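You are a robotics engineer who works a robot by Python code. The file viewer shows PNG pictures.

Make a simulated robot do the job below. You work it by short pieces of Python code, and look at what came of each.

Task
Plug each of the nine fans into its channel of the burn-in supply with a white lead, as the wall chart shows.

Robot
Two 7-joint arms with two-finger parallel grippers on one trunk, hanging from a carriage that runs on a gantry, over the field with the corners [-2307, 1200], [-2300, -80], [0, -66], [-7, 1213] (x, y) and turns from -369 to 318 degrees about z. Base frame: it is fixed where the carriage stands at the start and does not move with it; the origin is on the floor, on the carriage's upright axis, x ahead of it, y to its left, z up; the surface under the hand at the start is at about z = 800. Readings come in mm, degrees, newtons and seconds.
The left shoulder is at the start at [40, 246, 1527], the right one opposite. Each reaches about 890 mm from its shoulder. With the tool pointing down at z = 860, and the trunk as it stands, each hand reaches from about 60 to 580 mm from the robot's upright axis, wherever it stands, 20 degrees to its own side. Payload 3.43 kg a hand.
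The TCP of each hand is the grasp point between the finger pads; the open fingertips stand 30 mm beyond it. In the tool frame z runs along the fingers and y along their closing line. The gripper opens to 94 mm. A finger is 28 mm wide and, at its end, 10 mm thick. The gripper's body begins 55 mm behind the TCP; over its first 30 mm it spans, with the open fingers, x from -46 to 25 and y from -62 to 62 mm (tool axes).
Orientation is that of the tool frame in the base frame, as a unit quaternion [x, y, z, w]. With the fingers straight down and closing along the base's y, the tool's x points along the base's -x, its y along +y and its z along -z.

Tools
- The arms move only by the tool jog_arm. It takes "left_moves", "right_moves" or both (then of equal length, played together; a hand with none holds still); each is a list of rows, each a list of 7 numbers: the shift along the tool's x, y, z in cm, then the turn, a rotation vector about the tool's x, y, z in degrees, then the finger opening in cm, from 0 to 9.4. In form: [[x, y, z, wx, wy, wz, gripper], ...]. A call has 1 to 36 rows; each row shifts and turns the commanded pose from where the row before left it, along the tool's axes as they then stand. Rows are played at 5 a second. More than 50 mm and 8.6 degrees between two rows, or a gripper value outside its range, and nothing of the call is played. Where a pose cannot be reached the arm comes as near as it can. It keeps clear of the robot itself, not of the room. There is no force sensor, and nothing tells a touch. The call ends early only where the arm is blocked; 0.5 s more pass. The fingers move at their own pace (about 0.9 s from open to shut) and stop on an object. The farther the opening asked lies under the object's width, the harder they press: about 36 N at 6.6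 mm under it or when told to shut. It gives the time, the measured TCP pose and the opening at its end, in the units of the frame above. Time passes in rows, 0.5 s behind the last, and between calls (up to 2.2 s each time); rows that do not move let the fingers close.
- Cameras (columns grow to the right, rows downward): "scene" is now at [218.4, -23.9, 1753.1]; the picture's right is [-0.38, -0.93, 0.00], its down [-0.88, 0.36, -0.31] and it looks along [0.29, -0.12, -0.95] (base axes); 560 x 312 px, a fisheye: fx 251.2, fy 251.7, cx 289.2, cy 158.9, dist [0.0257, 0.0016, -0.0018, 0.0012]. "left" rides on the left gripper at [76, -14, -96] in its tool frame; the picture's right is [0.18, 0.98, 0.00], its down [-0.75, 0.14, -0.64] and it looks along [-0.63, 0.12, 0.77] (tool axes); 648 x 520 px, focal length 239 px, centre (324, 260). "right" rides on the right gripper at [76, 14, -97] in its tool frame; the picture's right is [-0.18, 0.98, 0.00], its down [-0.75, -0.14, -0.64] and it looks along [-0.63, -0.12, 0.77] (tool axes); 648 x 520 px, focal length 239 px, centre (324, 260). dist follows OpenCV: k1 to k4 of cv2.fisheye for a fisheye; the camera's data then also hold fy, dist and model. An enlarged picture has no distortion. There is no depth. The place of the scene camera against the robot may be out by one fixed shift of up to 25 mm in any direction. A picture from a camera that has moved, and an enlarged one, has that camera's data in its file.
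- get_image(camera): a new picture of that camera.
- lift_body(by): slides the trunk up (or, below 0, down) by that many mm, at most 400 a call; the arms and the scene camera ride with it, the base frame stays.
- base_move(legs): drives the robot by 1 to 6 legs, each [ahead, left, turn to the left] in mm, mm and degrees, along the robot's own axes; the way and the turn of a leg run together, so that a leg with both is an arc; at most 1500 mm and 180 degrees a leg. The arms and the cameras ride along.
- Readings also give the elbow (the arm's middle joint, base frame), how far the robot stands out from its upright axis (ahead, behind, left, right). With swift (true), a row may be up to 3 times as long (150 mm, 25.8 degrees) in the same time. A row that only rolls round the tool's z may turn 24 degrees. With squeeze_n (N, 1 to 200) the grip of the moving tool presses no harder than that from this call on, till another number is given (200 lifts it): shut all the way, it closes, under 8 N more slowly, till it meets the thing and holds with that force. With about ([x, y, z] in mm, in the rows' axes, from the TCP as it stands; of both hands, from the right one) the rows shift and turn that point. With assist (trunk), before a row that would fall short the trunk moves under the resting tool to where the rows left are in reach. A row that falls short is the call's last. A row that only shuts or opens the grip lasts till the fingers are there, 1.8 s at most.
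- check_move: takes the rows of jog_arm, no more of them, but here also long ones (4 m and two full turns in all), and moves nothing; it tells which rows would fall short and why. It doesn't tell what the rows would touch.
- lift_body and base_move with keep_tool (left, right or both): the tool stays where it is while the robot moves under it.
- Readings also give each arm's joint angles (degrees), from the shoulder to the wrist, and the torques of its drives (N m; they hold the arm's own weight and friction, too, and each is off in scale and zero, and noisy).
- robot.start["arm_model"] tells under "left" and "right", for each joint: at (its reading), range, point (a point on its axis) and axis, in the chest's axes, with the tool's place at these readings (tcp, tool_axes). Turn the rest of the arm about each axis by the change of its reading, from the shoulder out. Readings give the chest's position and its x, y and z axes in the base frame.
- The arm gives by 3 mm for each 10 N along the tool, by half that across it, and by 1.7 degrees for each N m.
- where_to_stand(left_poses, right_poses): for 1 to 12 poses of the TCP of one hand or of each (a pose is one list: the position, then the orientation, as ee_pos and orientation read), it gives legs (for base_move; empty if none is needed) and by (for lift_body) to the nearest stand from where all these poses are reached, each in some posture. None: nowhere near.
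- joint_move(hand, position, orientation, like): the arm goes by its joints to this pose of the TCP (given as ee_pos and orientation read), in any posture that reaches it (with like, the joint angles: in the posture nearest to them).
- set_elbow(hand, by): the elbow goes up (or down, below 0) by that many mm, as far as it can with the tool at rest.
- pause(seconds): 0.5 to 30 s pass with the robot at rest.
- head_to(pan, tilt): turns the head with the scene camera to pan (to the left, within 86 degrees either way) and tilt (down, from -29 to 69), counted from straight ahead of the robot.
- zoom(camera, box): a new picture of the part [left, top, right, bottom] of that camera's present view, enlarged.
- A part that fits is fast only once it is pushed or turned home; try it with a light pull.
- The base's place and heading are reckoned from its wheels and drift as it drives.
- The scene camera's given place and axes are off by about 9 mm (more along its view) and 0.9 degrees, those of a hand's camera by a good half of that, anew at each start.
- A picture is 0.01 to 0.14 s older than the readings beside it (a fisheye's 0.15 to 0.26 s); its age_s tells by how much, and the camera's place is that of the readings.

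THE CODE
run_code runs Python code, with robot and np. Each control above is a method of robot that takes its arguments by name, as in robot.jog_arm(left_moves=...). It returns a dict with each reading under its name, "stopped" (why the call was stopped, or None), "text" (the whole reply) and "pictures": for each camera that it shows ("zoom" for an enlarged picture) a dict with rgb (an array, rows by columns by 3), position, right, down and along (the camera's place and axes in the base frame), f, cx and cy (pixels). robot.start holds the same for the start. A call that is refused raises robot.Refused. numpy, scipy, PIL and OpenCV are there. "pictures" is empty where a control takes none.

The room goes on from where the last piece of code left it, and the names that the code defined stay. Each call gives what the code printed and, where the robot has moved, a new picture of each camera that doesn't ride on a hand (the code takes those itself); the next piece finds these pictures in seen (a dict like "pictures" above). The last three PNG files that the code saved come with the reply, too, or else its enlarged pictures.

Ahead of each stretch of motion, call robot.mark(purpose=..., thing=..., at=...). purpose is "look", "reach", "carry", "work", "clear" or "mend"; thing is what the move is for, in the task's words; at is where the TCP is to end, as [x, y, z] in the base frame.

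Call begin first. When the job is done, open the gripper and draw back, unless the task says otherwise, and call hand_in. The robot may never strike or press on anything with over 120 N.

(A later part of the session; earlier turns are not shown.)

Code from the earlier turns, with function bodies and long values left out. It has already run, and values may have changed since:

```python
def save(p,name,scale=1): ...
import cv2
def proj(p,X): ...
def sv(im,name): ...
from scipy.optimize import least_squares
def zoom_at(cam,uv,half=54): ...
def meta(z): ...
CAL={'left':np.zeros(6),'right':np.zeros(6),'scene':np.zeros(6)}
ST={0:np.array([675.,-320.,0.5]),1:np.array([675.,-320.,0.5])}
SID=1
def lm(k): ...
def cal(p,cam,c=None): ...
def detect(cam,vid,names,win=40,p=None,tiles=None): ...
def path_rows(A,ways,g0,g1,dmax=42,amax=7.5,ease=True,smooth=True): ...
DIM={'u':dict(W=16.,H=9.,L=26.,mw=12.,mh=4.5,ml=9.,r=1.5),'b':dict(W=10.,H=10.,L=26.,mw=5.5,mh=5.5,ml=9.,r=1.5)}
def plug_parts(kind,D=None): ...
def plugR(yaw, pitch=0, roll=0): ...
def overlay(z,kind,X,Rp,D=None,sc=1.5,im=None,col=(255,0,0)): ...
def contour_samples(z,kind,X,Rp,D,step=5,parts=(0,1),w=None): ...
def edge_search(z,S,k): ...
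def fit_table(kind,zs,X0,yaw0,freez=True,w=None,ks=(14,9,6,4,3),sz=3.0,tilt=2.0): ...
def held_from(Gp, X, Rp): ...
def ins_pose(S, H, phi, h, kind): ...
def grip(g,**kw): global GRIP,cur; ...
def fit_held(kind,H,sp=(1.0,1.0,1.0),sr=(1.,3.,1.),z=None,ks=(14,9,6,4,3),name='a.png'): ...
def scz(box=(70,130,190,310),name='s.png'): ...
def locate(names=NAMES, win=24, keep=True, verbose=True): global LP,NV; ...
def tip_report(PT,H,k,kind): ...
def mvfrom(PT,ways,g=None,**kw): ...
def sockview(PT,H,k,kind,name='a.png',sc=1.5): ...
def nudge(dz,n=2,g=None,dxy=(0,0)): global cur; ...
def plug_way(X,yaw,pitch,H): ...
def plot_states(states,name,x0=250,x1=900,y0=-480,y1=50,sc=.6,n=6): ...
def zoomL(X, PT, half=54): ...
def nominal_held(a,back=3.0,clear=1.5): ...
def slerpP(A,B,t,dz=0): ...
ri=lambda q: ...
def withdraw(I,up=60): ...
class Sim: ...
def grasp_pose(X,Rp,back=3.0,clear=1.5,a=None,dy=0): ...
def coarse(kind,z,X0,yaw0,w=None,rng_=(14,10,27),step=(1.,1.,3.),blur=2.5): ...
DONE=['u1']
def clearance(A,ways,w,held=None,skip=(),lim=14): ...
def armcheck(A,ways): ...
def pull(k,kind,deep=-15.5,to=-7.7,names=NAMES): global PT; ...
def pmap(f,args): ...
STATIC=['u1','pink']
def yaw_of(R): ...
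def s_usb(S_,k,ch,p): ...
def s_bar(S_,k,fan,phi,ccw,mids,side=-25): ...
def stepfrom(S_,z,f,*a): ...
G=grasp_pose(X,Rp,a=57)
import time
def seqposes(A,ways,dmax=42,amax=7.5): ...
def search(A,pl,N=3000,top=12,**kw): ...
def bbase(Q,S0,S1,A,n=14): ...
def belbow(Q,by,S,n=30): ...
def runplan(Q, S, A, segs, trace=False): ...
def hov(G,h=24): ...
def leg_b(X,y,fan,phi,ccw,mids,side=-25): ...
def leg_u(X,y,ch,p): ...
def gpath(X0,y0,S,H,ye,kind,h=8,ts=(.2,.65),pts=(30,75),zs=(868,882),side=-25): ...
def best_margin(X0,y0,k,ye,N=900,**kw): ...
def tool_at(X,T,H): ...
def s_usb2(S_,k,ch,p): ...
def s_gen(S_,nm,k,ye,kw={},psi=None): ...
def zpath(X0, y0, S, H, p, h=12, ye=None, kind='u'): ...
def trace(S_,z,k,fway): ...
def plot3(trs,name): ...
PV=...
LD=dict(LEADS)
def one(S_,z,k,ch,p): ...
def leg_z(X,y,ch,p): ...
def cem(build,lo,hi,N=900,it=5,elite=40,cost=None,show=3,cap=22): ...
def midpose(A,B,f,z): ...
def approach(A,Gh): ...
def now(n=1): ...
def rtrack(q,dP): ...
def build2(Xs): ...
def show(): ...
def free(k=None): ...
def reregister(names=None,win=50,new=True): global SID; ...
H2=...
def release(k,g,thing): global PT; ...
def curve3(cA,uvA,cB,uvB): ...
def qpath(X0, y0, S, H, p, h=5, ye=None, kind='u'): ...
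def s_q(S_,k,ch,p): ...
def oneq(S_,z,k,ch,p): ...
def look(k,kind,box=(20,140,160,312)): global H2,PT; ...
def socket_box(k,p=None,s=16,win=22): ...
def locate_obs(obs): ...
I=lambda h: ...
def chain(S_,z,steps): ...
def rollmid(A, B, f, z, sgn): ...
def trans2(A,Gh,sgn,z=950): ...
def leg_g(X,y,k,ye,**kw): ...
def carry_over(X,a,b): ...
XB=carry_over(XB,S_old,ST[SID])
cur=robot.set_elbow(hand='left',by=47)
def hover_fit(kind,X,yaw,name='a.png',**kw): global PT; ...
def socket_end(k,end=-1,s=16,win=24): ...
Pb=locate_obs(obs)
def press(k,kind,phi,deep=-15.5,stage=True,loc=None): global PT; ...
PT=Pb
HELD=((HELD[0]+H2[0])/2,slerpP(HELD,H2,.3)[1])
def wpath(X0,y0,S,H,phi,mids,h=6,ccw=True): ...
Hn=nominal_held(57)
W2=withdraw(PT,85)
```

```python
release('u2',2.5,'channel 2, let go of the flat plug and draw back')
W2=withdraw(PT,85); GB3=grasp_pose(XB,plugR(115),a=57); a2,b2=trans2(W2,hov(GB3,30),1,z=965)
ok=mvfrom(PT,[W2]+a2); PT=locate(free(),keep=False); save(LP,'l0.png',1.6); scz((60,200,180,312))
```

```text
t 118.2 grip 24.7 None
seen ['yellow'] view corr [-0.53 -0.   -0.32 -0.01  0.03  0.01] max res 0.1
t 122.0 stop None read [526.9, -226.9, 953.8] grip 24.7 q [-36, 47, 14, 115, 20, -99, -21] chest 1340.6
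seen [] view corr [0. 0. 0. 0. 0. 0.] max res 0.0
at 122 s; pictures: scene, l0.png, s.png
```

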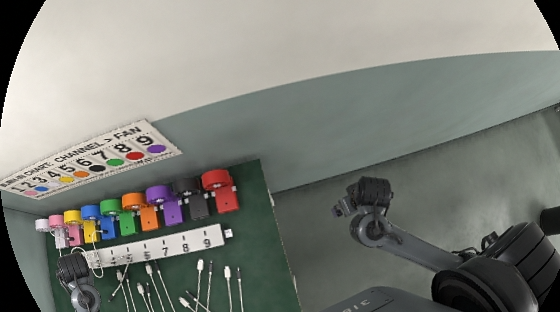

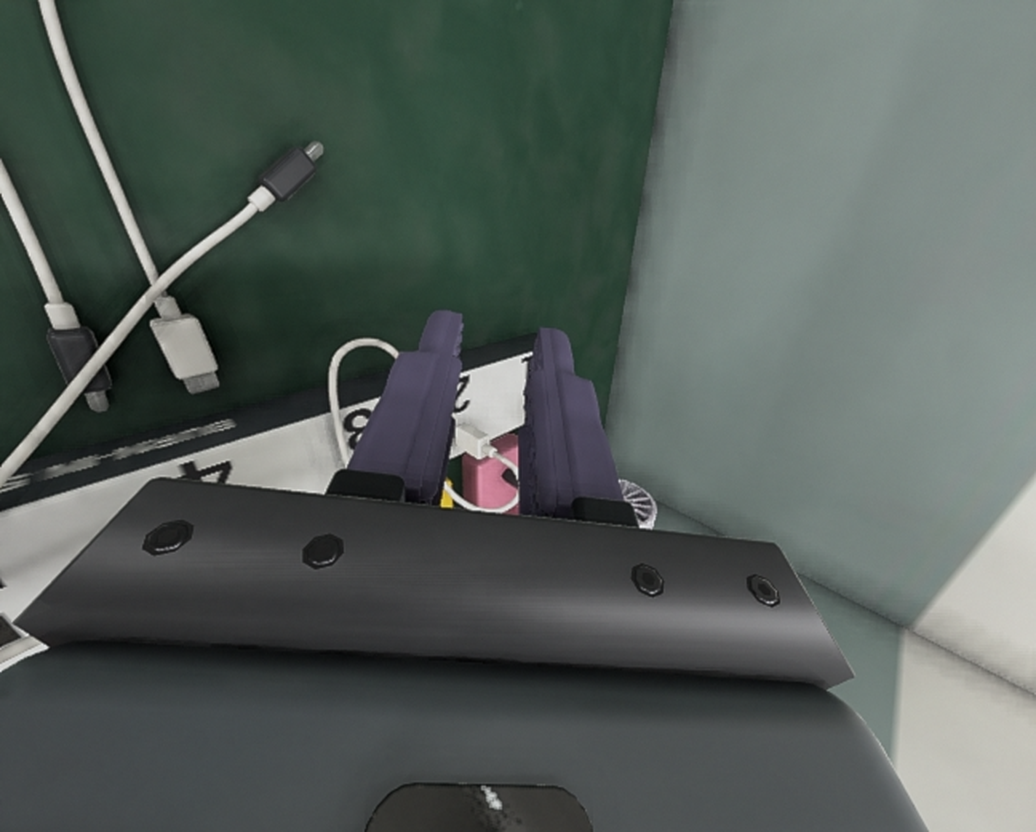

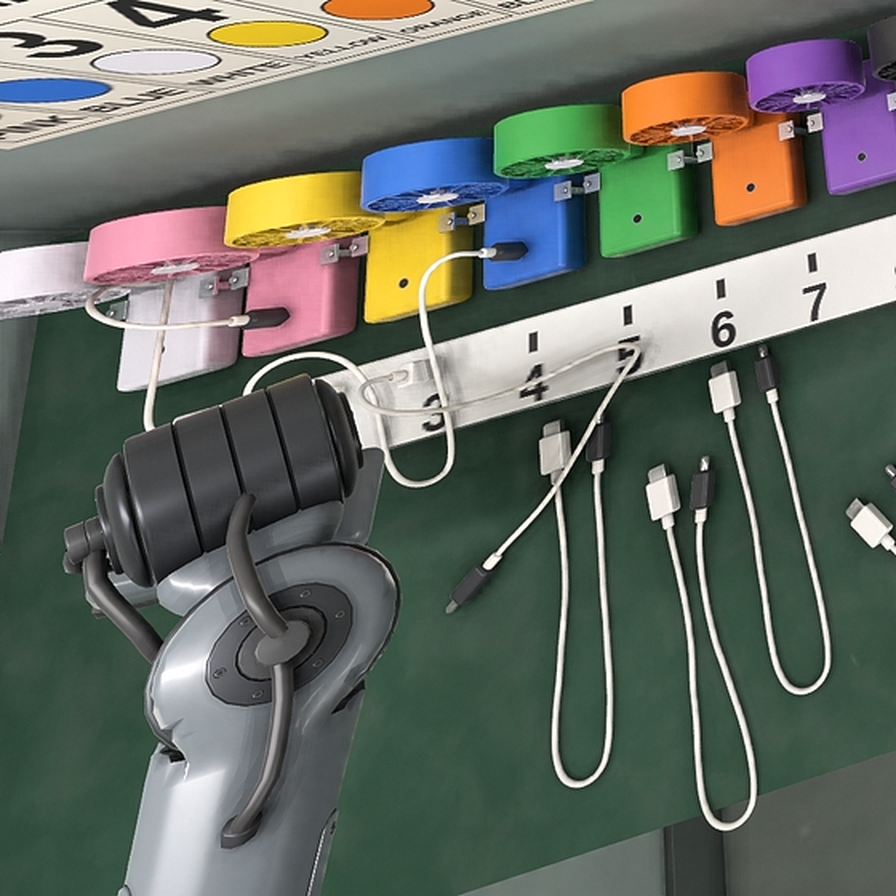

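```python
print((PT[0]-a2[-1][0]).round(1)); PT=((PT[0]+a2[-1][0])/2,slerpP(PT,a2[-1],.5)[1])
z=zoomL(XB-plugR(128)[:,0]*10,PT,54); Xc,yc=coarse('b',z,XB,128); XB,RB,xB=fit_table('b',[z],Xc,yc,sz=.3)
def turned(X,y_from,y_to,c=14): return np.asarray(X)-plugR(y_from)[:,0]*c+plugR(y_to)[:,0]*c
Xg=turned(XB,xB[3],116); GB3=grasp_pose(Xg,plugR(116),a=57)
robot.mark(purpose='reach',thing='round plug of the third white lead',at=GB3[0].round(1).tolist())
w=[rollmid(PT,hov(GB3,20),.75,GB3[0][2]+62,1),hov(GB3,20)]; print(armcheck(PT,w),clearance(PT,w+[GB3],24))
if mvfrom(PT,w): X,Rp,x=hover_fit('b',XB,xB[3],sz=1.5,tilt=9); print((PT[0]-w[-1][0]).round(1))
```

```text
[-2.1  2.7 -0.4]
b plug [ 543.55 -156.46  806.23  128.26   -0.29   -0.06] table 800.15 med 0.05 n 143
margin 14 step 2 end [-32, 52, -6, 101, -3, -98, -45] {('finger', 'bench'): (1.5, 0.97), ('body', 'strip'): (8.7, 0.97)}
t 124.4 stop None read [512.2, -174.2, 849.0] grip 24.7 q [-31, 52, -5, 101, -4, -98, -45] chest 1340.6
seen ['yellow'] view corr [ 0.03  0.01 -0.05  0.   -0.01  0.  ] max res 0.0
b plug [ 542.84 -155.18  806.33  128.29   -0.51   -0.2 ] table 800.26 med 0.03 n 145
[-0.2  0.8  0.7]
at 124 s; pictures: scene, a.png, l0.png
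```

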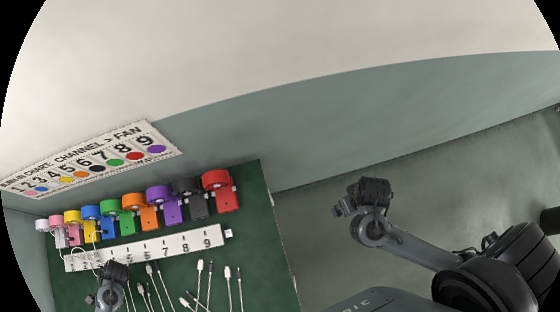

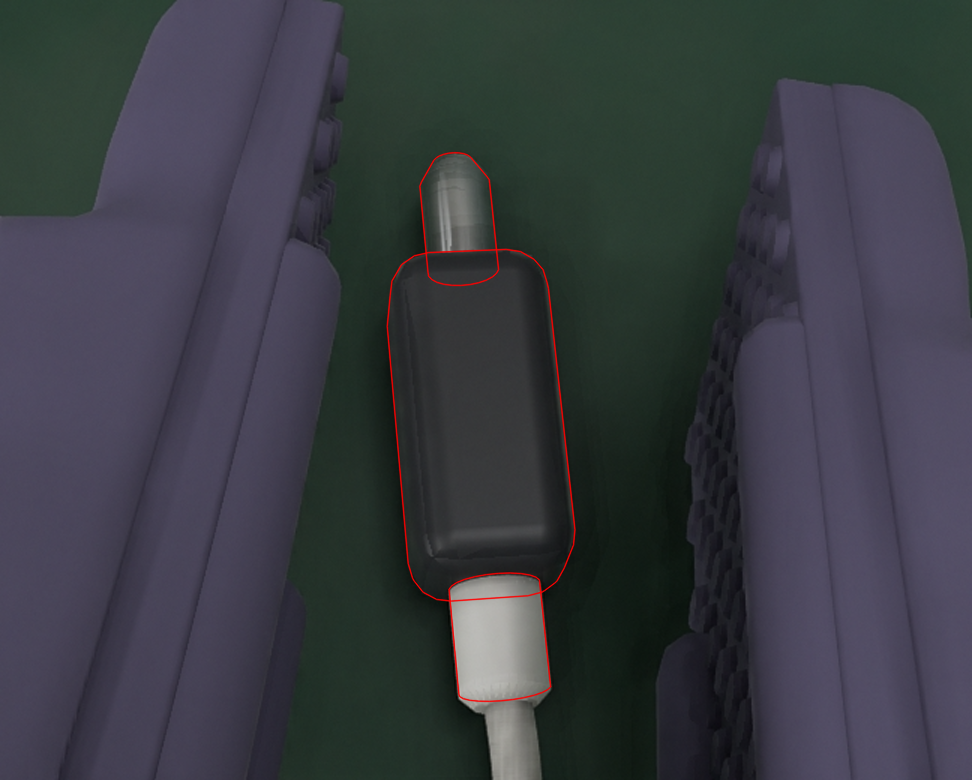

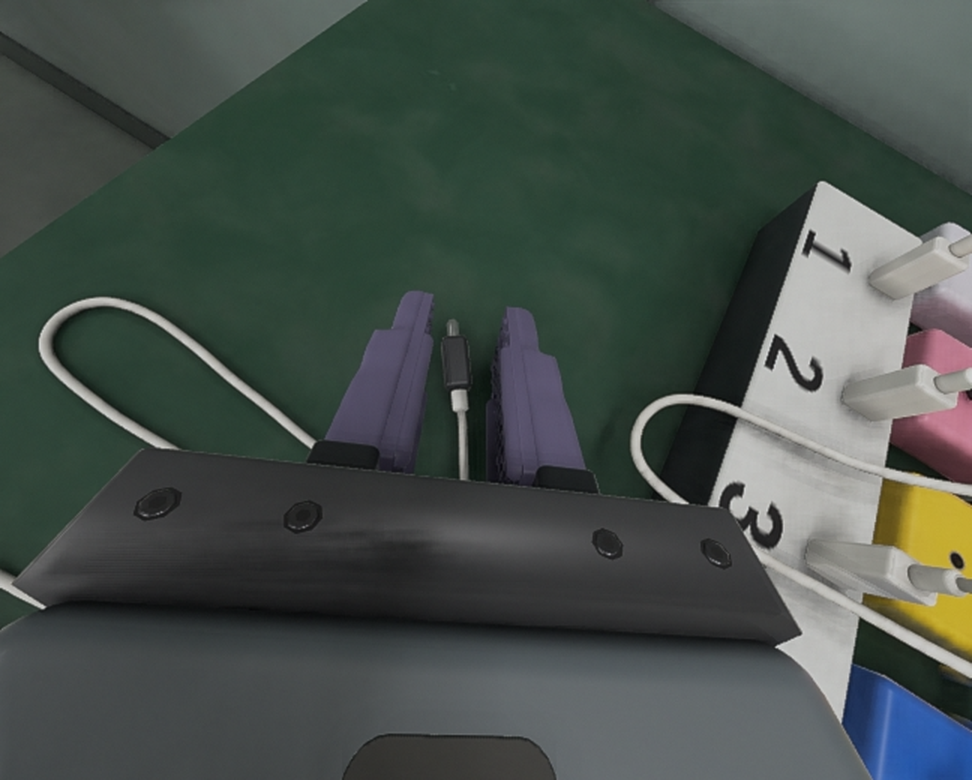

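```python
def take(kind,X,Rp,g=None,sr=(1.,3.,1.),**kw):
    global PT,HELD,G
    G=grasp_pose(X,Rp,a=57,**kw); ws=[G] if PT[0][2]-G[0][2]<26 else [hov(G,14),G]
    if not mvfrom(PT,ws,dmax=12,ease=False,g=g): return
    grip(0.); PT=G; HELD=fit_held(kind,held_from(G,X,Rp),sp=(1,1,.7),sr=sr)
Xg=turned(X,x[3],118); Xg[2]=806.1; take('b',Xg,plugR(118),sr=(3,3,3))
```

```text
t 125.1 stop None read [511.6, -174.0, 829.9] grip 24.7 q [-28, 51, -8, 97, -4, -98, -44] chest 1340.6
t 126.1 grip 10.8 None
held shift(d,w,u) [ 1.85  0.03 -0.53] turn [ 0.47 10.04 -0.46] sd [0.36 0.06 0.59 1.36 0.49 0.38] med 0.61 n 51 X [ 0.17  0.01 44.73] tilt 67.0
at 126 s; pictures: scene, a.png
```

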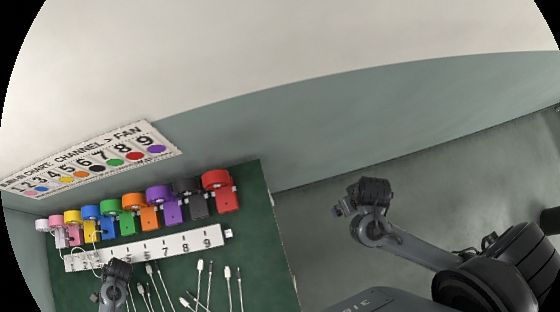

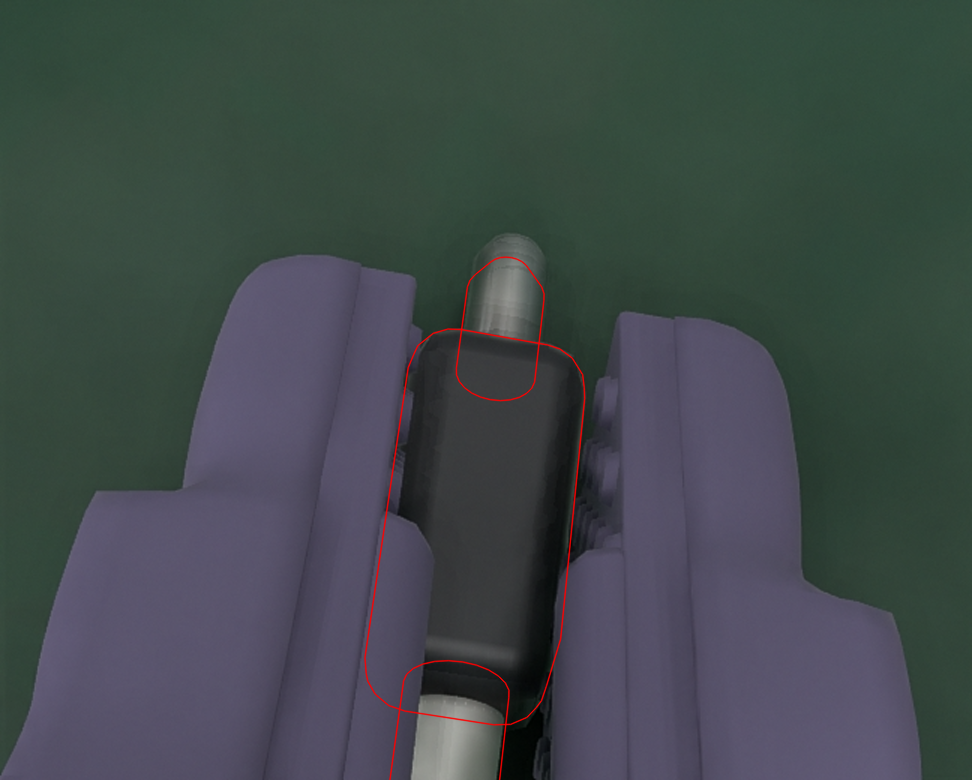

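```python
H0=held_from(G,Xg,plugR(118)); H0=(H0[0]+H0[1][:,0]*1.7,H0[1]); HELD=fit_held('b',H0,sp=(1,1,.6),sr=(1,1.5,1),ks=(6,4,3,3))
```

```text
held shift(d,w,u) [ 0.58 -0.02  0.37] turn [-1.01 -1.09  0.07] sd [0.27 0.05 0.45 1.08 0.44 0.35] med 0.68 n 59 X [ 1.15  0.06 44.6 ] tilt 55.9
at 126 s; pictures: a.png
```

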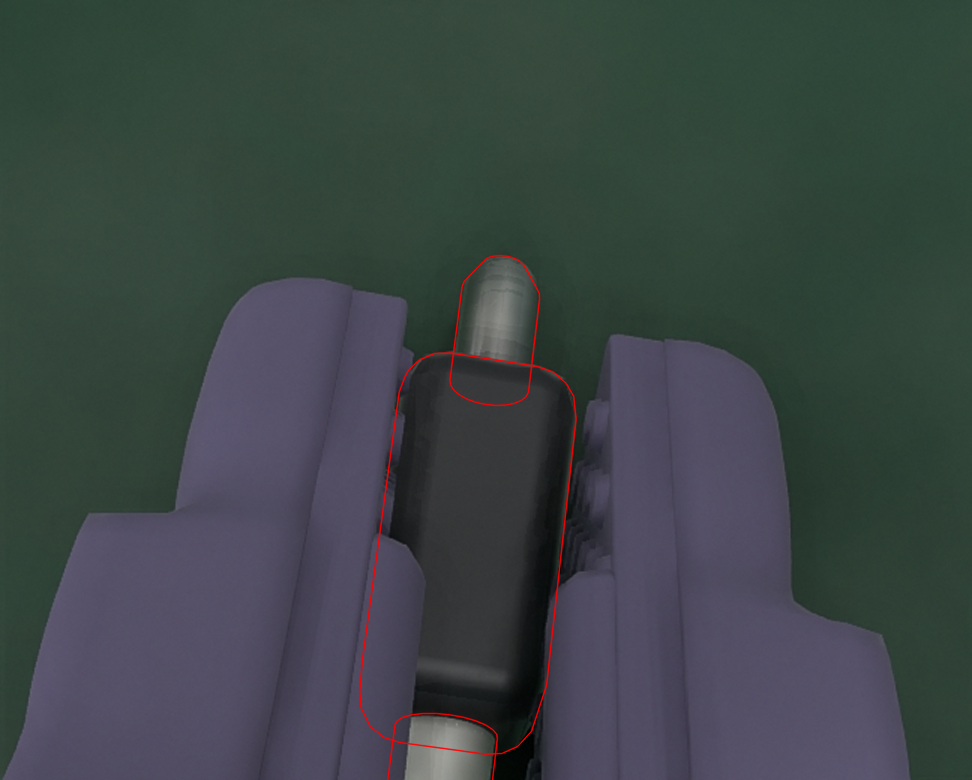

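```python
Xh=PT[0]+PT[1]@HELD[0]; mW=[((620,-190,868),.2,30),((720,-262,888),.65,72),((744,-360,866),.97,90)]
w=wpath(Xh,118,lm('white'),HELD,58,mW,h=7); print(armcheck(PT,w),clearance(PT,w,11,HELD),len(path_rows(PT,w,0,0)[0]))
robot.mark(purpose='carry',thing='round plug of the third lead to the white fan',at=w[-1][0].round(1).tolist())
if mvfrom(PT,w): look('white','b',(20,190,140,312)); print((PT[0]-w[-1][0]).round(1))
```

```text
margin 13 step 8 end [39, 28, 80, 46, 10, -61, -70] {('finger', 'bench'): (11.1, 0.0), ('plug', 'bench'): (10.0, 0.0), ('plug', 'fan'): (7.4, 0.98)} 20
t 130.6 stop None read [740.0, -368.6, 878.1] grip 10.8 q [40, 28, 80, 44, 11, -60, -71] chest 1340.6
seen ['white'] view corr [ 1.88  0.54  0.21  0.03 -0.09 -0.02] max res 0.1
held shift(d,w,u) [ 0.15 -0.05 -0.15] turn [ 0.05 -1.11 -0.8 ] sd [0.25 0.05 0.43 1.16 0.89 0.37] med 0.56 n 59 X [ 1.11  0.12 44.81] tilt 54.8
tip - socket [-0.02 -0.54  5.05] axis [-0.2 -0. ] yaw of width -57.9
tip - socket [ 0.12 -0.42  4.89] axis [-0.1  1.4] yaw of width -58.0
[ 0.1 -0.5 -1.9]
at 131 s; pictures: scene, a.png, l0.png, s.png
```

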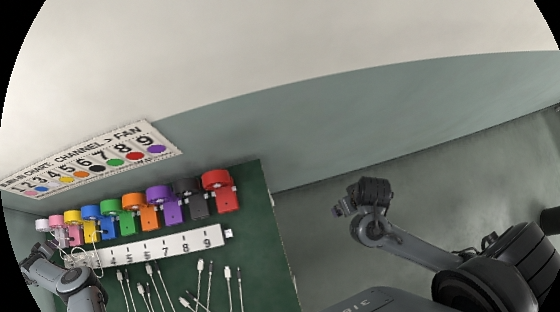

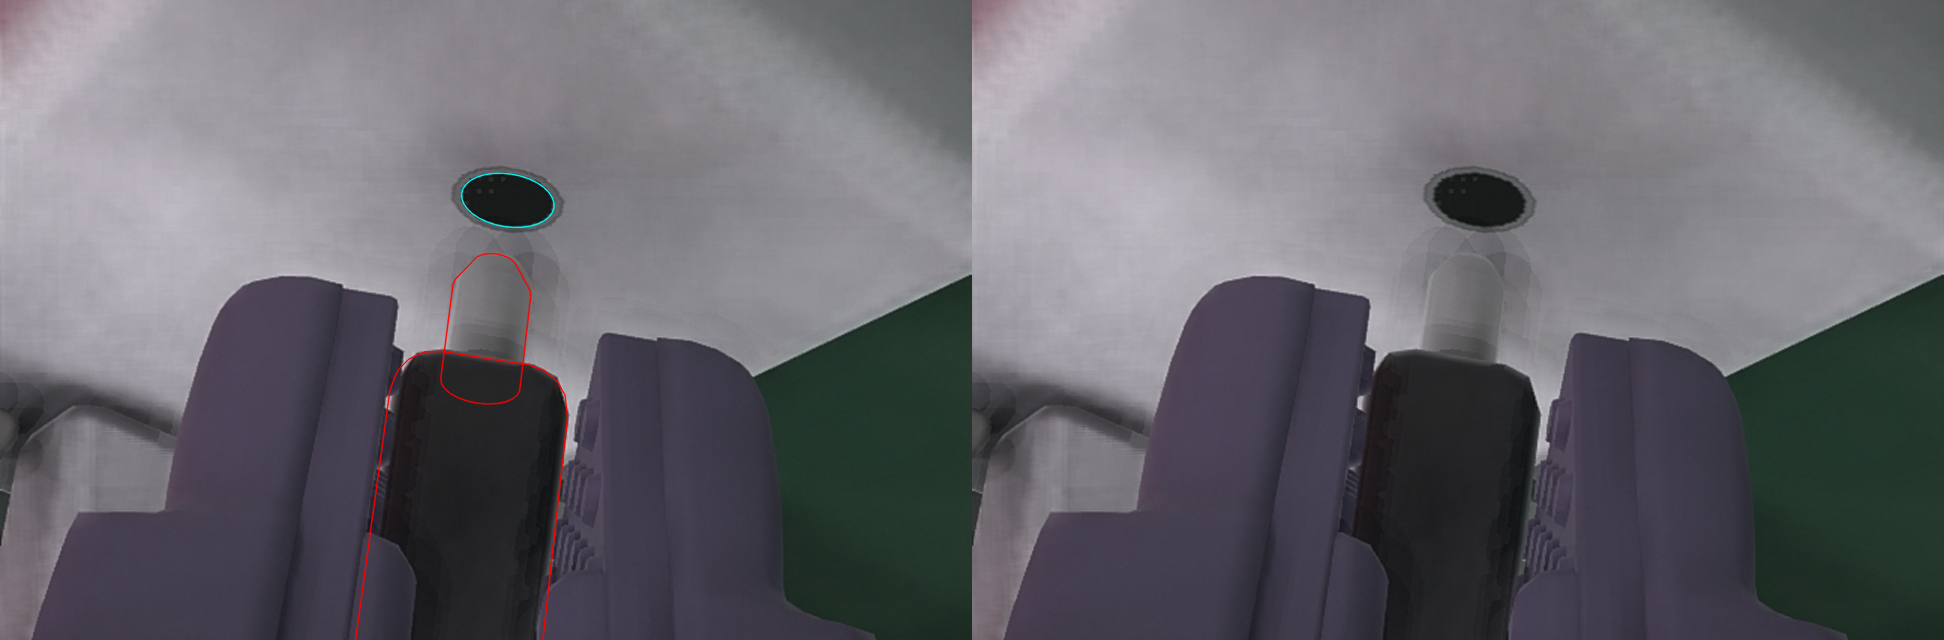

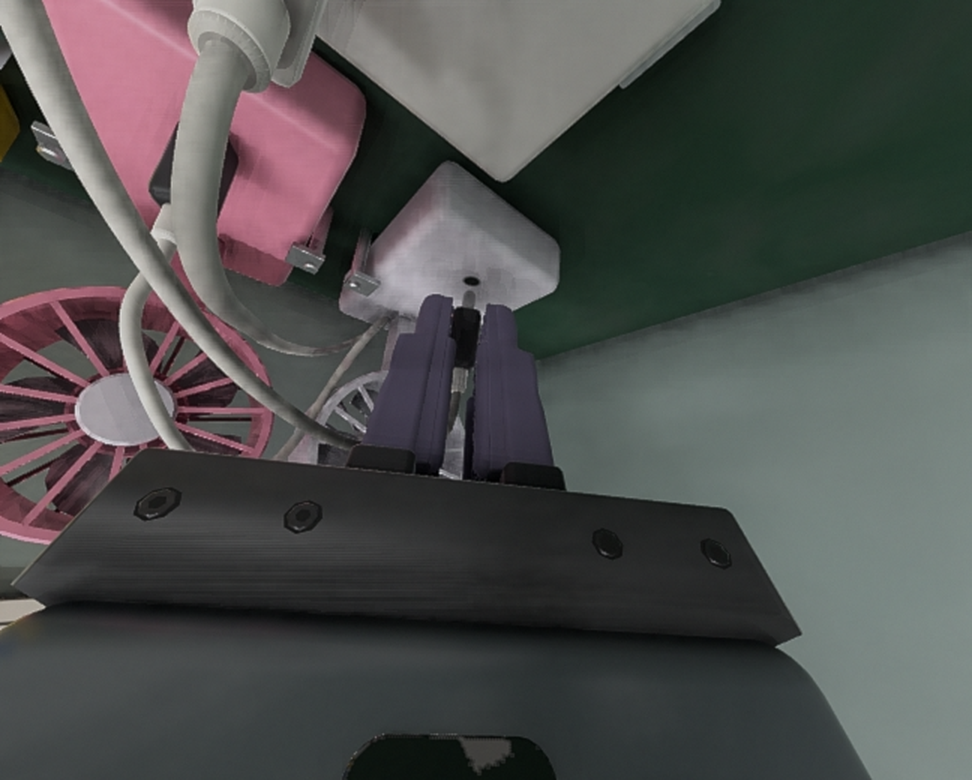

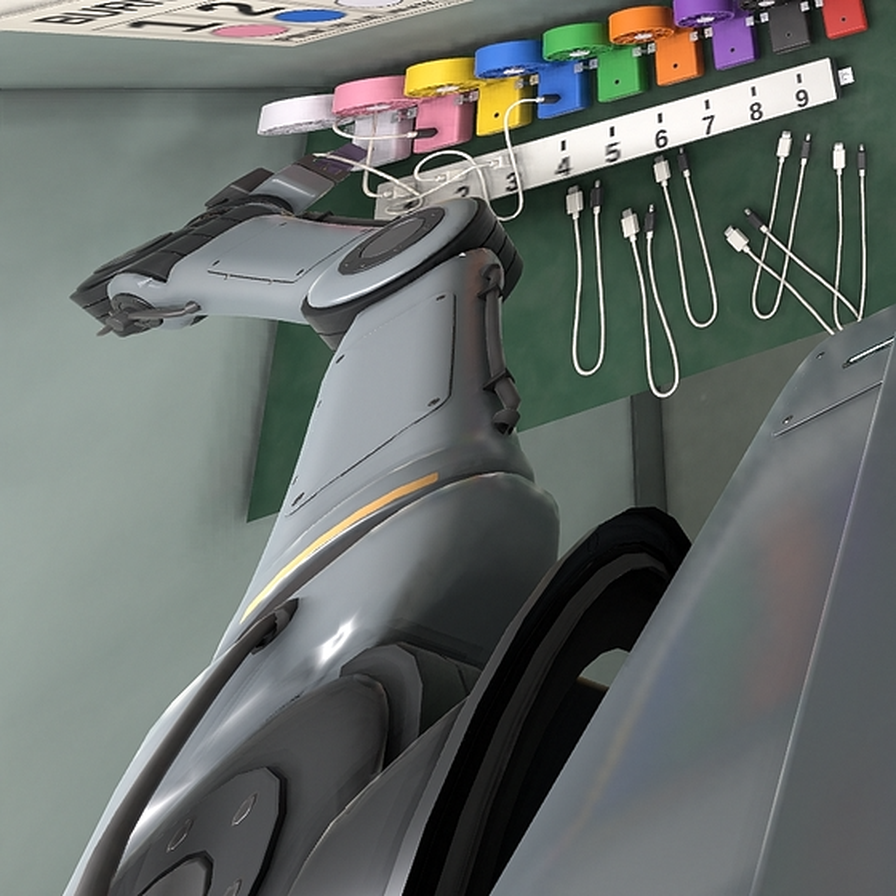

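```python
PHI={'pink':60,'blue':60}
def seated(k):
    ph=np.radians(PHI.get(k,0)-ST[SID][2]); u=np.array([-np.cos(ph),np.sin(ph),0]); d=np.array([0,0,-1.]); return lm(k),np.c_[d,np.cross(u,d),u]
tl=[]
for k in ('u1','pink'):
    z=zoomL(lm(k)+[0,0,22 if k=='u1' else 14],PT,60); tl.append(overlay(z,k[0] if k[0]=='u' else 'b',*seated(k)))
sv(np.hstack(tl),'a.png'); print(clearance(PT,[ins_pose(lm('white'),HELD,58,-10,'b')],11,lim=25))
```

```text
{('finger', 'fan'): (4.0, 0.5)}
at 131 s; pictures: a.png
```

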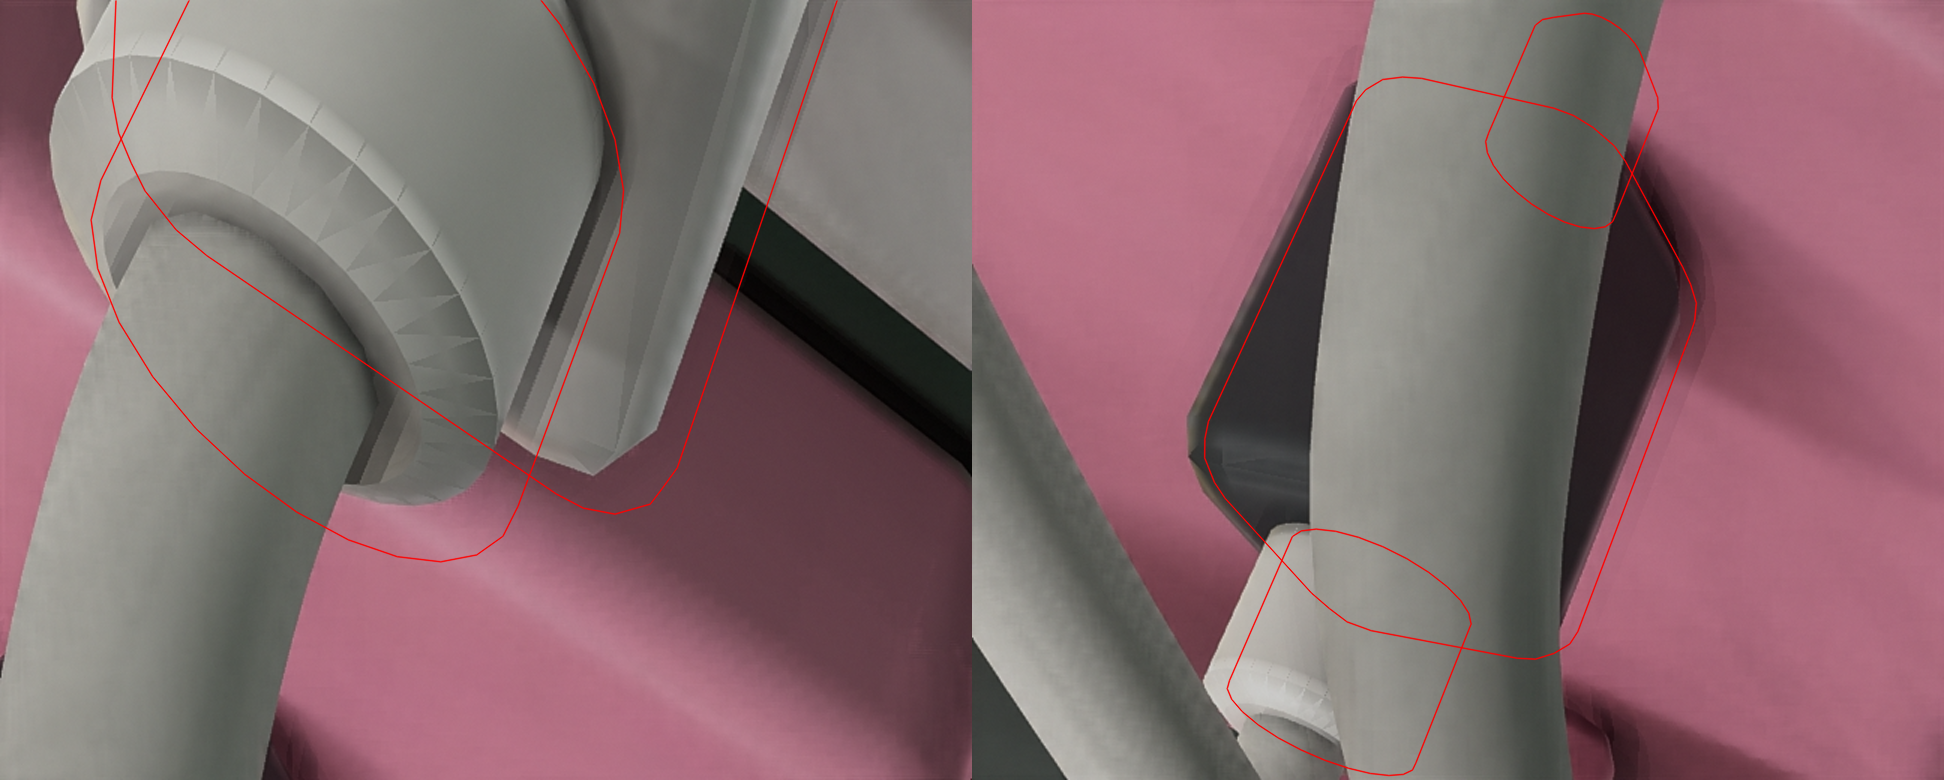

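```python
def plug_sight(k,PT,half=60,rng_=2.5):
    kind='u' if k[0]=='u' else 'b'; X,R=seated(k); C=X+[0,0,16]; uv=proj(cal(LP,'left'),C)
    if not np.isfinite(uv).all() or not(10<uv[0]<638 and -10<uv[1]<300): return None
    zr=zoom_at('left',uv,half); z=cal(zr,'left'); S=contour_samples(z,kind,X,R,DIM[kind],step=5,parts=(0,2))
    if len(S)<40: return None
    edge_search(z,S[:2],2); F=cv2.GaussianBlur(z['feat'],(0,0),1.5); gx=cv2.Sobel(F,cv2.CV_32F,1,0)/8; gy=cv2.Sobel(F,cv2.CV_32F,0,1)/8
    ps=plug_parts(kind); M=X+np.array([ps[pi][i]*(1-t)+ps[pi][j]*t for pi,i,j,t,q,n in S])@R.T; Nn=np.array([s_[5] for s_ in S])
    ray=C-z['position']; ray/=np.linalg.norm(ray); e1=np.cross(ray,[0,0,1]); e1/=np.linalg.norm(e1); e2=np.cross(ray,e1); c0=np.zeros(3)
    for r_,stp,al in ((rng_+.5,.15,(-1.5,0,1.5)),(.2,.04,(-.6,0,.6))):
        a,b,c=[t.ravel() for t in np.meshgrid(np.arange(-r_,r_+.01,stp),np.arange(-r_,r_+.01,stp),al)]; off=c0+a[:,None]*e1+b[:,None]*e2+c[:,None]*ray
        q=np.nan_to_num(proj(z,M[None]+off[:,None]),nan=-9); u=q[...,0].astype(int); v=q[...,1].astype(int); ok=(u>=0)&(v>=0)&(u<F.shape[1])&(v<F.shape[0]); u=np.clip(u,0,F.shape[1]-1); v=np.clip(v,0,F.shape[0]-1)
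        g=np.linalg.norm(gx[v,u]*Nn[None,:,0,None]+gy[v,u]*Nn[None,:,1,None],axis=2); sc=(np.minimum(g,4)*ok).mean(1); c0=off[sc.argmax()]
    return (meta(zr),proj(z,C+c0),C),overlay(z,kind,X+c0,R,sc=.75),float(sc.max())
def pnp(obs,sp=1.2,sr=0.12):
    def res(v):
        out=[]
        for k,o in obs.items():
            m,uv=o[:2]; c=cal(m,'left',CAL['left']+v); X=lm(k) if len(o)<3 else o[2]; d=np.linalg.norm(X-c['position'])
            out+=list((proj(c,X)-uv)/m['f']/np.hypot(0.0003,(0.04 if len(o)<3 else .2)/d)/ (1+((uv[0]-m['cx'])**2+(uv[1]-m['cy'])**2)/m['f']**2)**.75)
        return np.r_[out,v/[sp,sp,sp,sr,sr,sr]]
    r=least_squares(res,np.zeros(6),loss='soft_l1',f_scale=2.5); return r.x,np.abs(r.fun[:-6]).max() if len(obs) else 0
def locate2(plugs,names=None,extra={},show=None):
    global LP
    LP=robot.get_image(camera='left')['pictures']['left']; g=detect('left','x',free() if names is None else names,win=24,p=LP); obs={k:(o[0],o[1]) for k,o in g.items()}; tl=[]
    for k in plugs:
        r=plug_sight(k,None)
        if r: obs[k]=r[0]; tl.append(r[1]); print(k,'score',round(r[2],2),end='; ')
    obs.update(extra)
    if show and tl: sv(np.hstack(tl),show)
    return locate_obs(obs)
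for pl_ in (['u1'],['pink'],['u1','pink']):
    Pb=locate2(pl_,show='b.png'); tip_report(Pb,HELD,'white','b')
```

```text
used ['white'] view corr [ 2.    0.58  0.23  0.02 -0.05 -0.01] max res 0.1
tip - socket [-0.01 -0.54  5.04] axis [-0.2 -0. ] yaw of width -58.0
pink score 2.66; used ['white', 'pink'] view corr [ 1.98  0.22  1.23  0.03 -0.03 -0.04] max res 0.3
tip - socket [ 0.48 -1.27  4.46] axis [-0.2 -0. ] yaw of width -58.0
pink score 2.65; used ['white', 'pink'] view corr [ 1.99  0.22  1.23  0.04 -0.03 -0.04] max res 0.3
tip - socket [ 0.48 -1.27  4.46] axis [-0.2 -0. ] yaw of width -58.0
at 131 s; pictures: b.png
```

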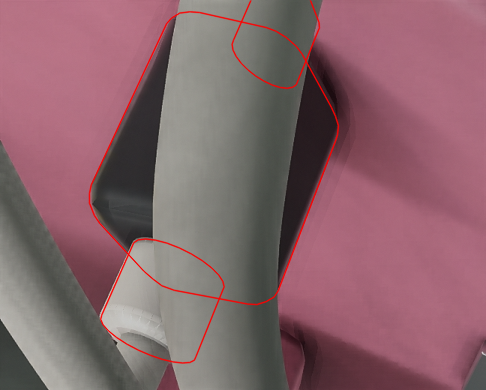

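```python
z=zoomL(lm('u1')+[0,0,22],Pb,60); sv(overlay(z,'u',*seated('u1')),'b.png')
PT=Pb; HELD=((HELD[0]+H2[0])/2,slerpP(HELD,H2,.3)[1]); e=press('white','b',58,loc=lambda:locate2(['pink'],names=[]))
```

```text
t 131.5 stop None read [740.3, -367.3, 868.3] grip 10.8 q [40, 29, 82, 43, 9, -59, -71] chest 1340.7
pink score 2.03; used ['pink'] view corr [ 0.38  0.59  0.62  0.01 -0.01  0.  ] max res 0.1
tip - socket [ 0.19 -0.33 -3.53] axis [-0.2 -0.1] yaw of width -58.1
t 132.4 stop None read [738.7, -366.5, 862.9] grip 10.8 q [39, 29, 83, 41, 8, -58, -71] chest 1340.7
[9.13, 11.55, -3.1, 2.59, -0.06, 1.14, -0.14]
pink score 1.8; used ['pink'] view corr [ 0.2   1.96  0.96  0.03 -0.02  0.02] max res 0.3
tip - socket [ 0.43 -1.7  -9.84] axis [-0.2 -0.5] yaw of width -58.3
at 132 s; pictures: scene, b.png, a.png
```

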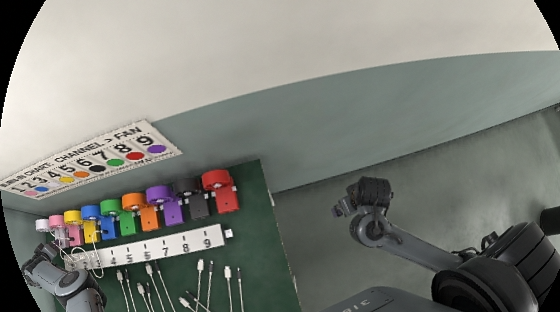

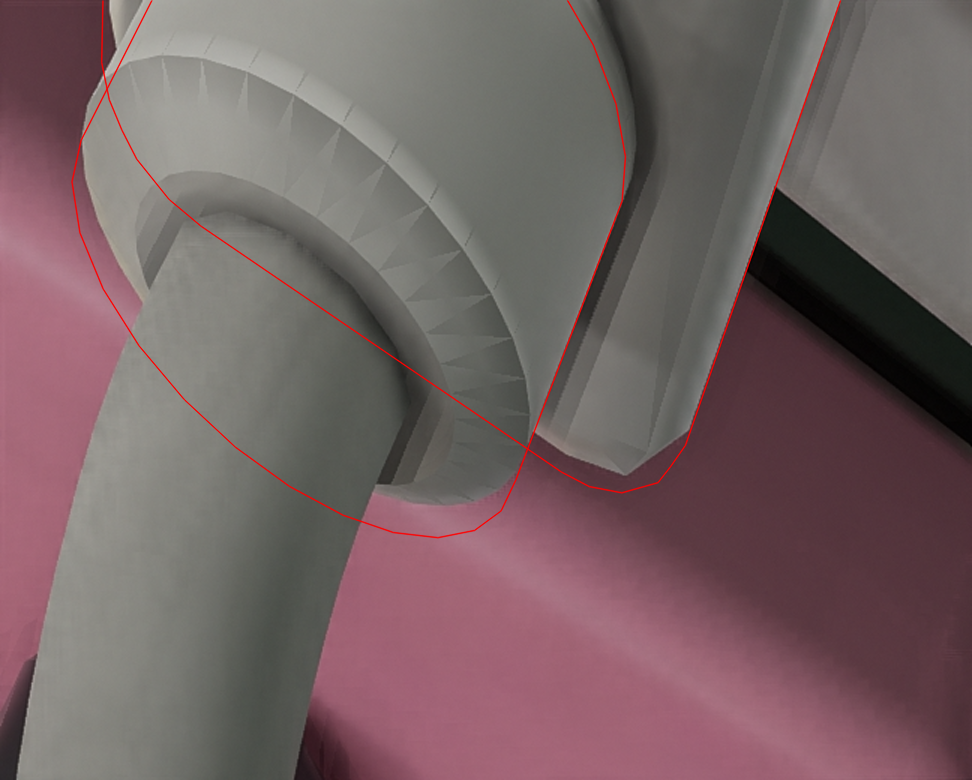

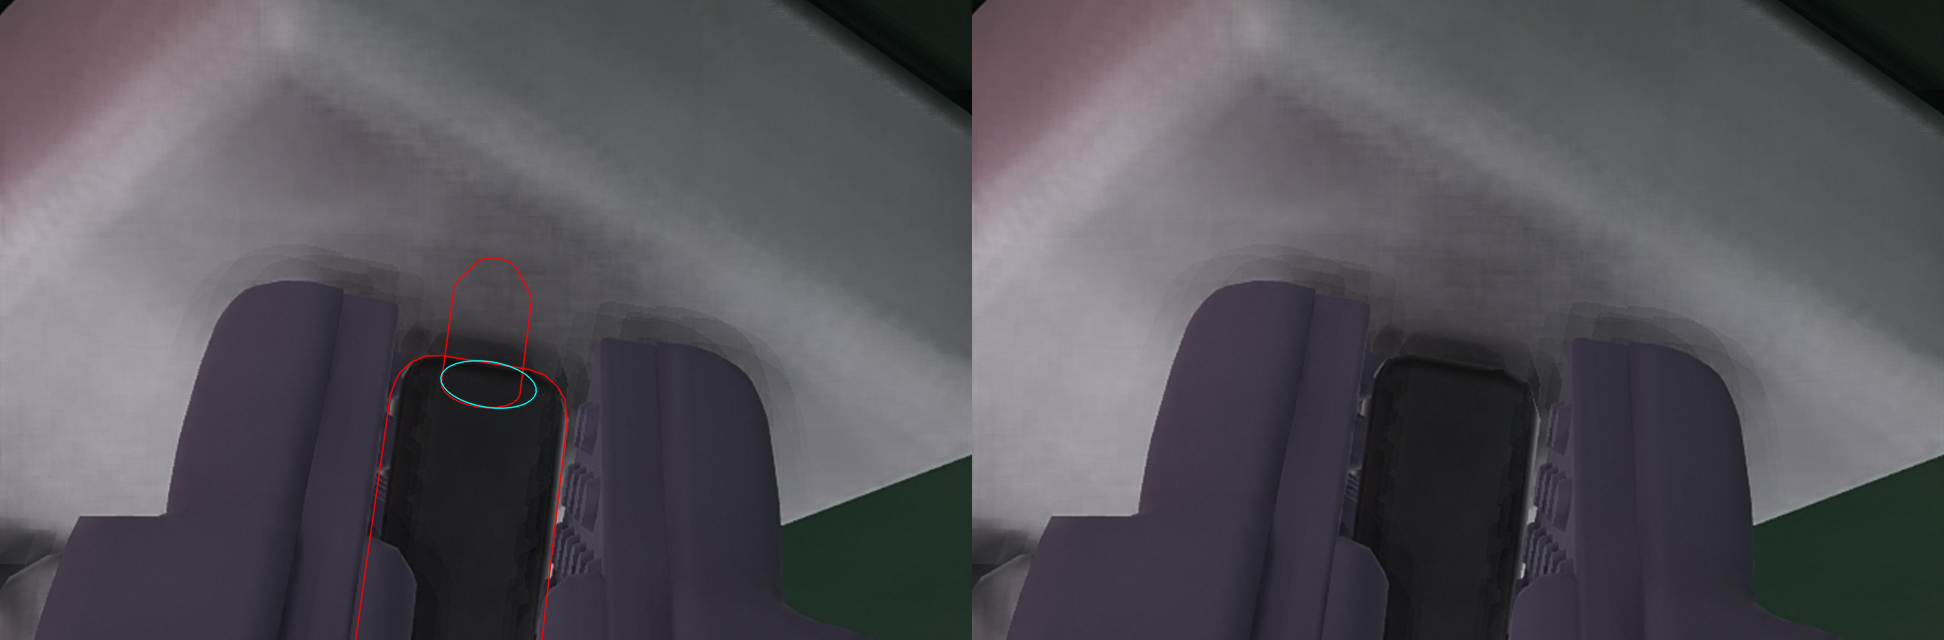

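```python
def pull(k,kind,deep=-15.5,to=-7.7,loc=None):
    global PT
    robot.mark(purpose='work',thing='light pull on the plug in %s'%('channel '+k[1] if kind=='u' else 'the %s fan'%k),at=(PT[0]+[0,0,.5]).round(1).tolist())
    z0=cur['left_ee_pos'][2]; nudge(to-deep,n=2); print('rose',round(cur['left_ee_pos'][2]-z0,1))
    PT=loc() if loc else locate(free(k),keep=False); e=tip_report(PT,HELD,k,kind); sockview(PT,HELD,k,kind); return e
e=pull('white','b',loc=lambda:locate2(['pink'],names=[])); save(LP,'l0.png',1.5)
```

```text
t 133.1 stop None read [738.4, -367.0, 863.3] grip 10.8 torq [15.92, 14.34, -6.15, 5.67, -1.8, -0.48, -0.12]
rose 0.4
pink score 1.86; used ['pink'] view corr [ 0.58  1.21  1.05  0.02 -0.02  0.01] max res 0.2
tip - socket [ 0.19 -0.41 -9.68] axis [-0.1  0.1] yaw of width -57.9
at 133 s; pictures: scene, a.png, l0.png
```

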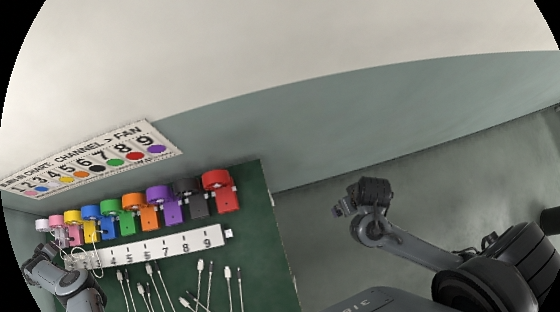

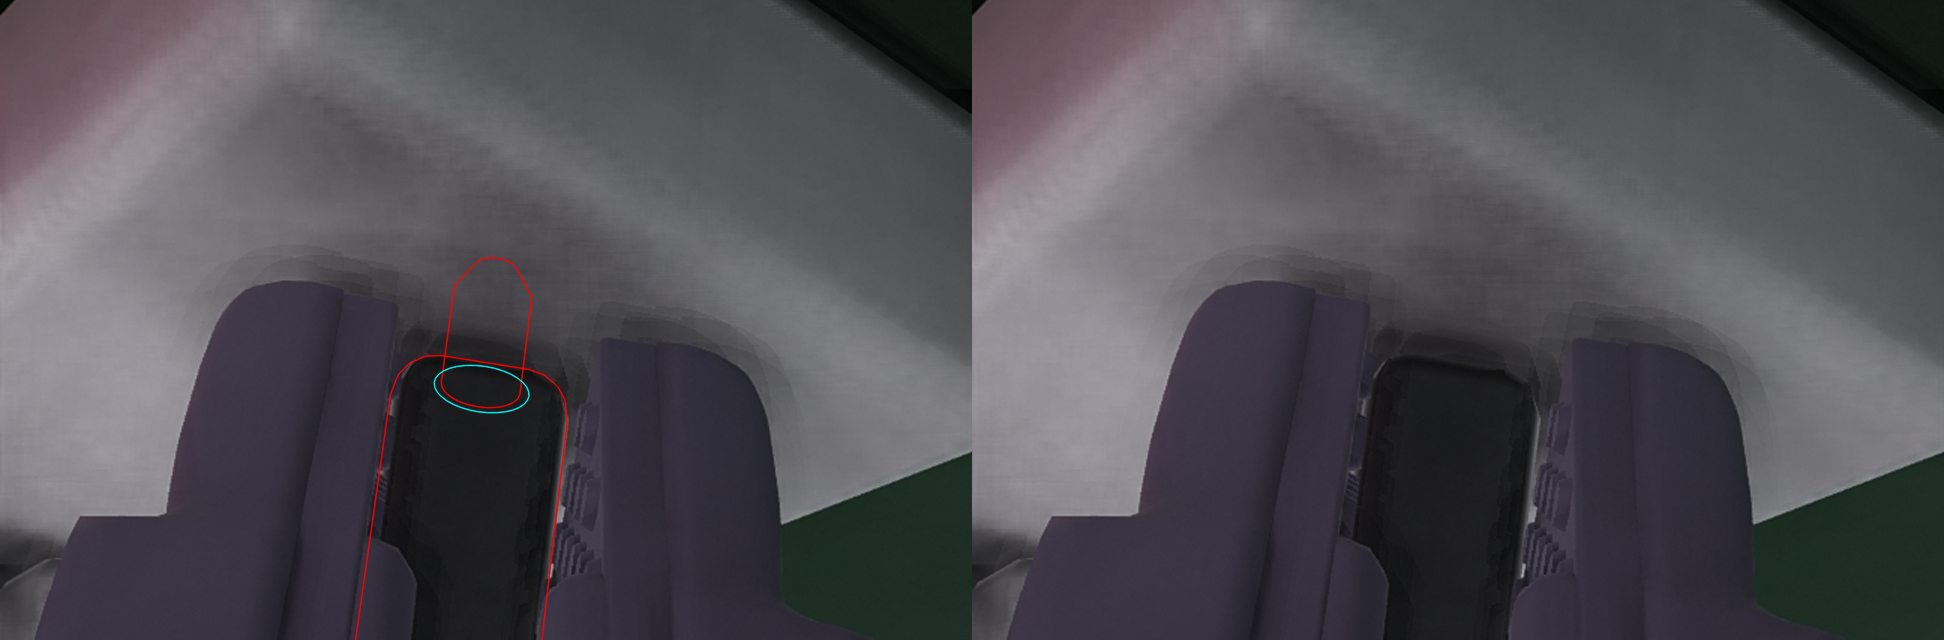

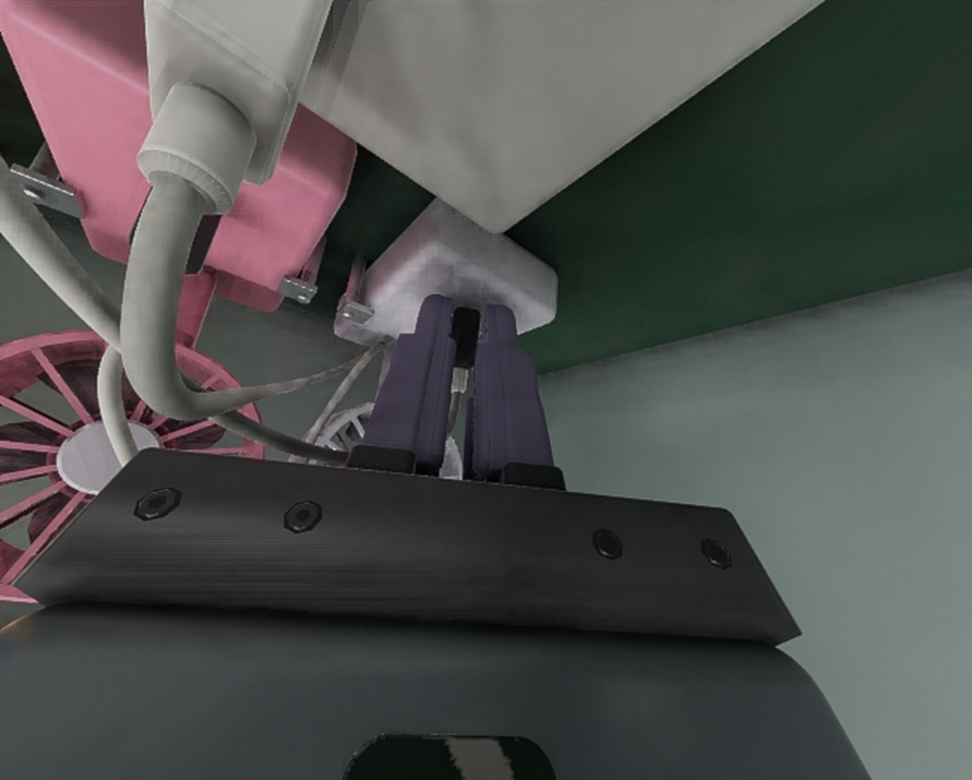

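```python
PHI['white']=58; STATIC[:]=['u1','pink','u2','blue','u3','white']
def mk(k,**kw):
    Ss=[Sim([k] if np.isscalar(k) else k,leads=LD,**p) for p in PV]; return Ss,[s.snap() for s in Ss]
S4,Z4=mk(4)
def s_f(S_,nm,k,f,ye):
    return s_gen(S_,nm,k,ye,{'f':f})
def tryall(Ss,Zs,nm,k,f,ye,st=None,lab=''):
    rs=pmap(stepfrom,[(Ss[j],Zs[j],s_f,nm,k,f,ye) for j in range(len(Ss))]); print(lab,[(int(r[0]),r[3]) for r in rs])
    if st is not None:
        for j,r in enumerate(rs): st['%s %d'%(lab,j)]=r[1]
    return [r[2] for r in rs]
st={}; t0=time.time()
FU={'geo':lambda X,y,S,H:gpath(X,y,S,H,-90,'u',ts=(.3,.7),pts=(25,60),zs=(862,872),side=0),
    'sw':lambda X,y,S,H:qpath(X,y,S,H,((-30,75,858),40,40,[(-15,40,872,.55),(0,12,866,.93)])),
    'out':lambda X,y,S,H:qpath(X,y,S,H,((-48,105,860),52,50,[(-22,60,875,.45),(0,20,868,.9)])),
    'px':lambda X,y,S,H:qpath(X,y,S,H,((35,70,858),0,30,[(25,40,872,.55),(5,12,866,.93)]))}
R4={}
for lab,f in FU.items(): R4[lab]=tryall(S4,Z4,'u4','u4',f,-90,st,lab)
print(time.time()-t0); plot_states(st,'a.png',x0=150,x1=750,n=4)
```

```text
geo [(87, ['b4 [416, -238, 806] y-92 p0 r0']), (97, ['b4 [411, -230, 806] y-89 p0 r0']), (91, ['b4 [424, -244, 806] y-46 p0 r0']), (70, ['b4 [419, -247, 806] y-101 p0 r0'])]
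sw [(153, ['b4 [435, -241, 806] y-67 p0 r89']), (97, ['b4 [412, -243, 806] y-77 p0 r89']), (87, ['b4 [440, -248, 806] y-9 p0 r0']), (95, ['b4 [448, -246, 806] y-95 p7 r89'])]
out [(100, ['b4 [444, -252, 806] y-84 p0 r0']), (92, ['b4 [413, -235, 806] y-90 p0 r0']), (87, ['b4 [438, -249, 806] y-13 p0 r0']), (94, ['b4 [447, -241, 806] y-97 p8 r89'])]
px [(91, ['b4 [421, -244, 806] y-86 p0 r0']), (100, ['b4 [412, -230, 806] y-87 p0 r0']), (87, ['b4 [437, -249, 806] y-15 p0 r0']), (75, ['b4 [426, -251, 806] y-98 p0 r0'])]
66.5649483203888
at 133 s; pictures: a.png
```

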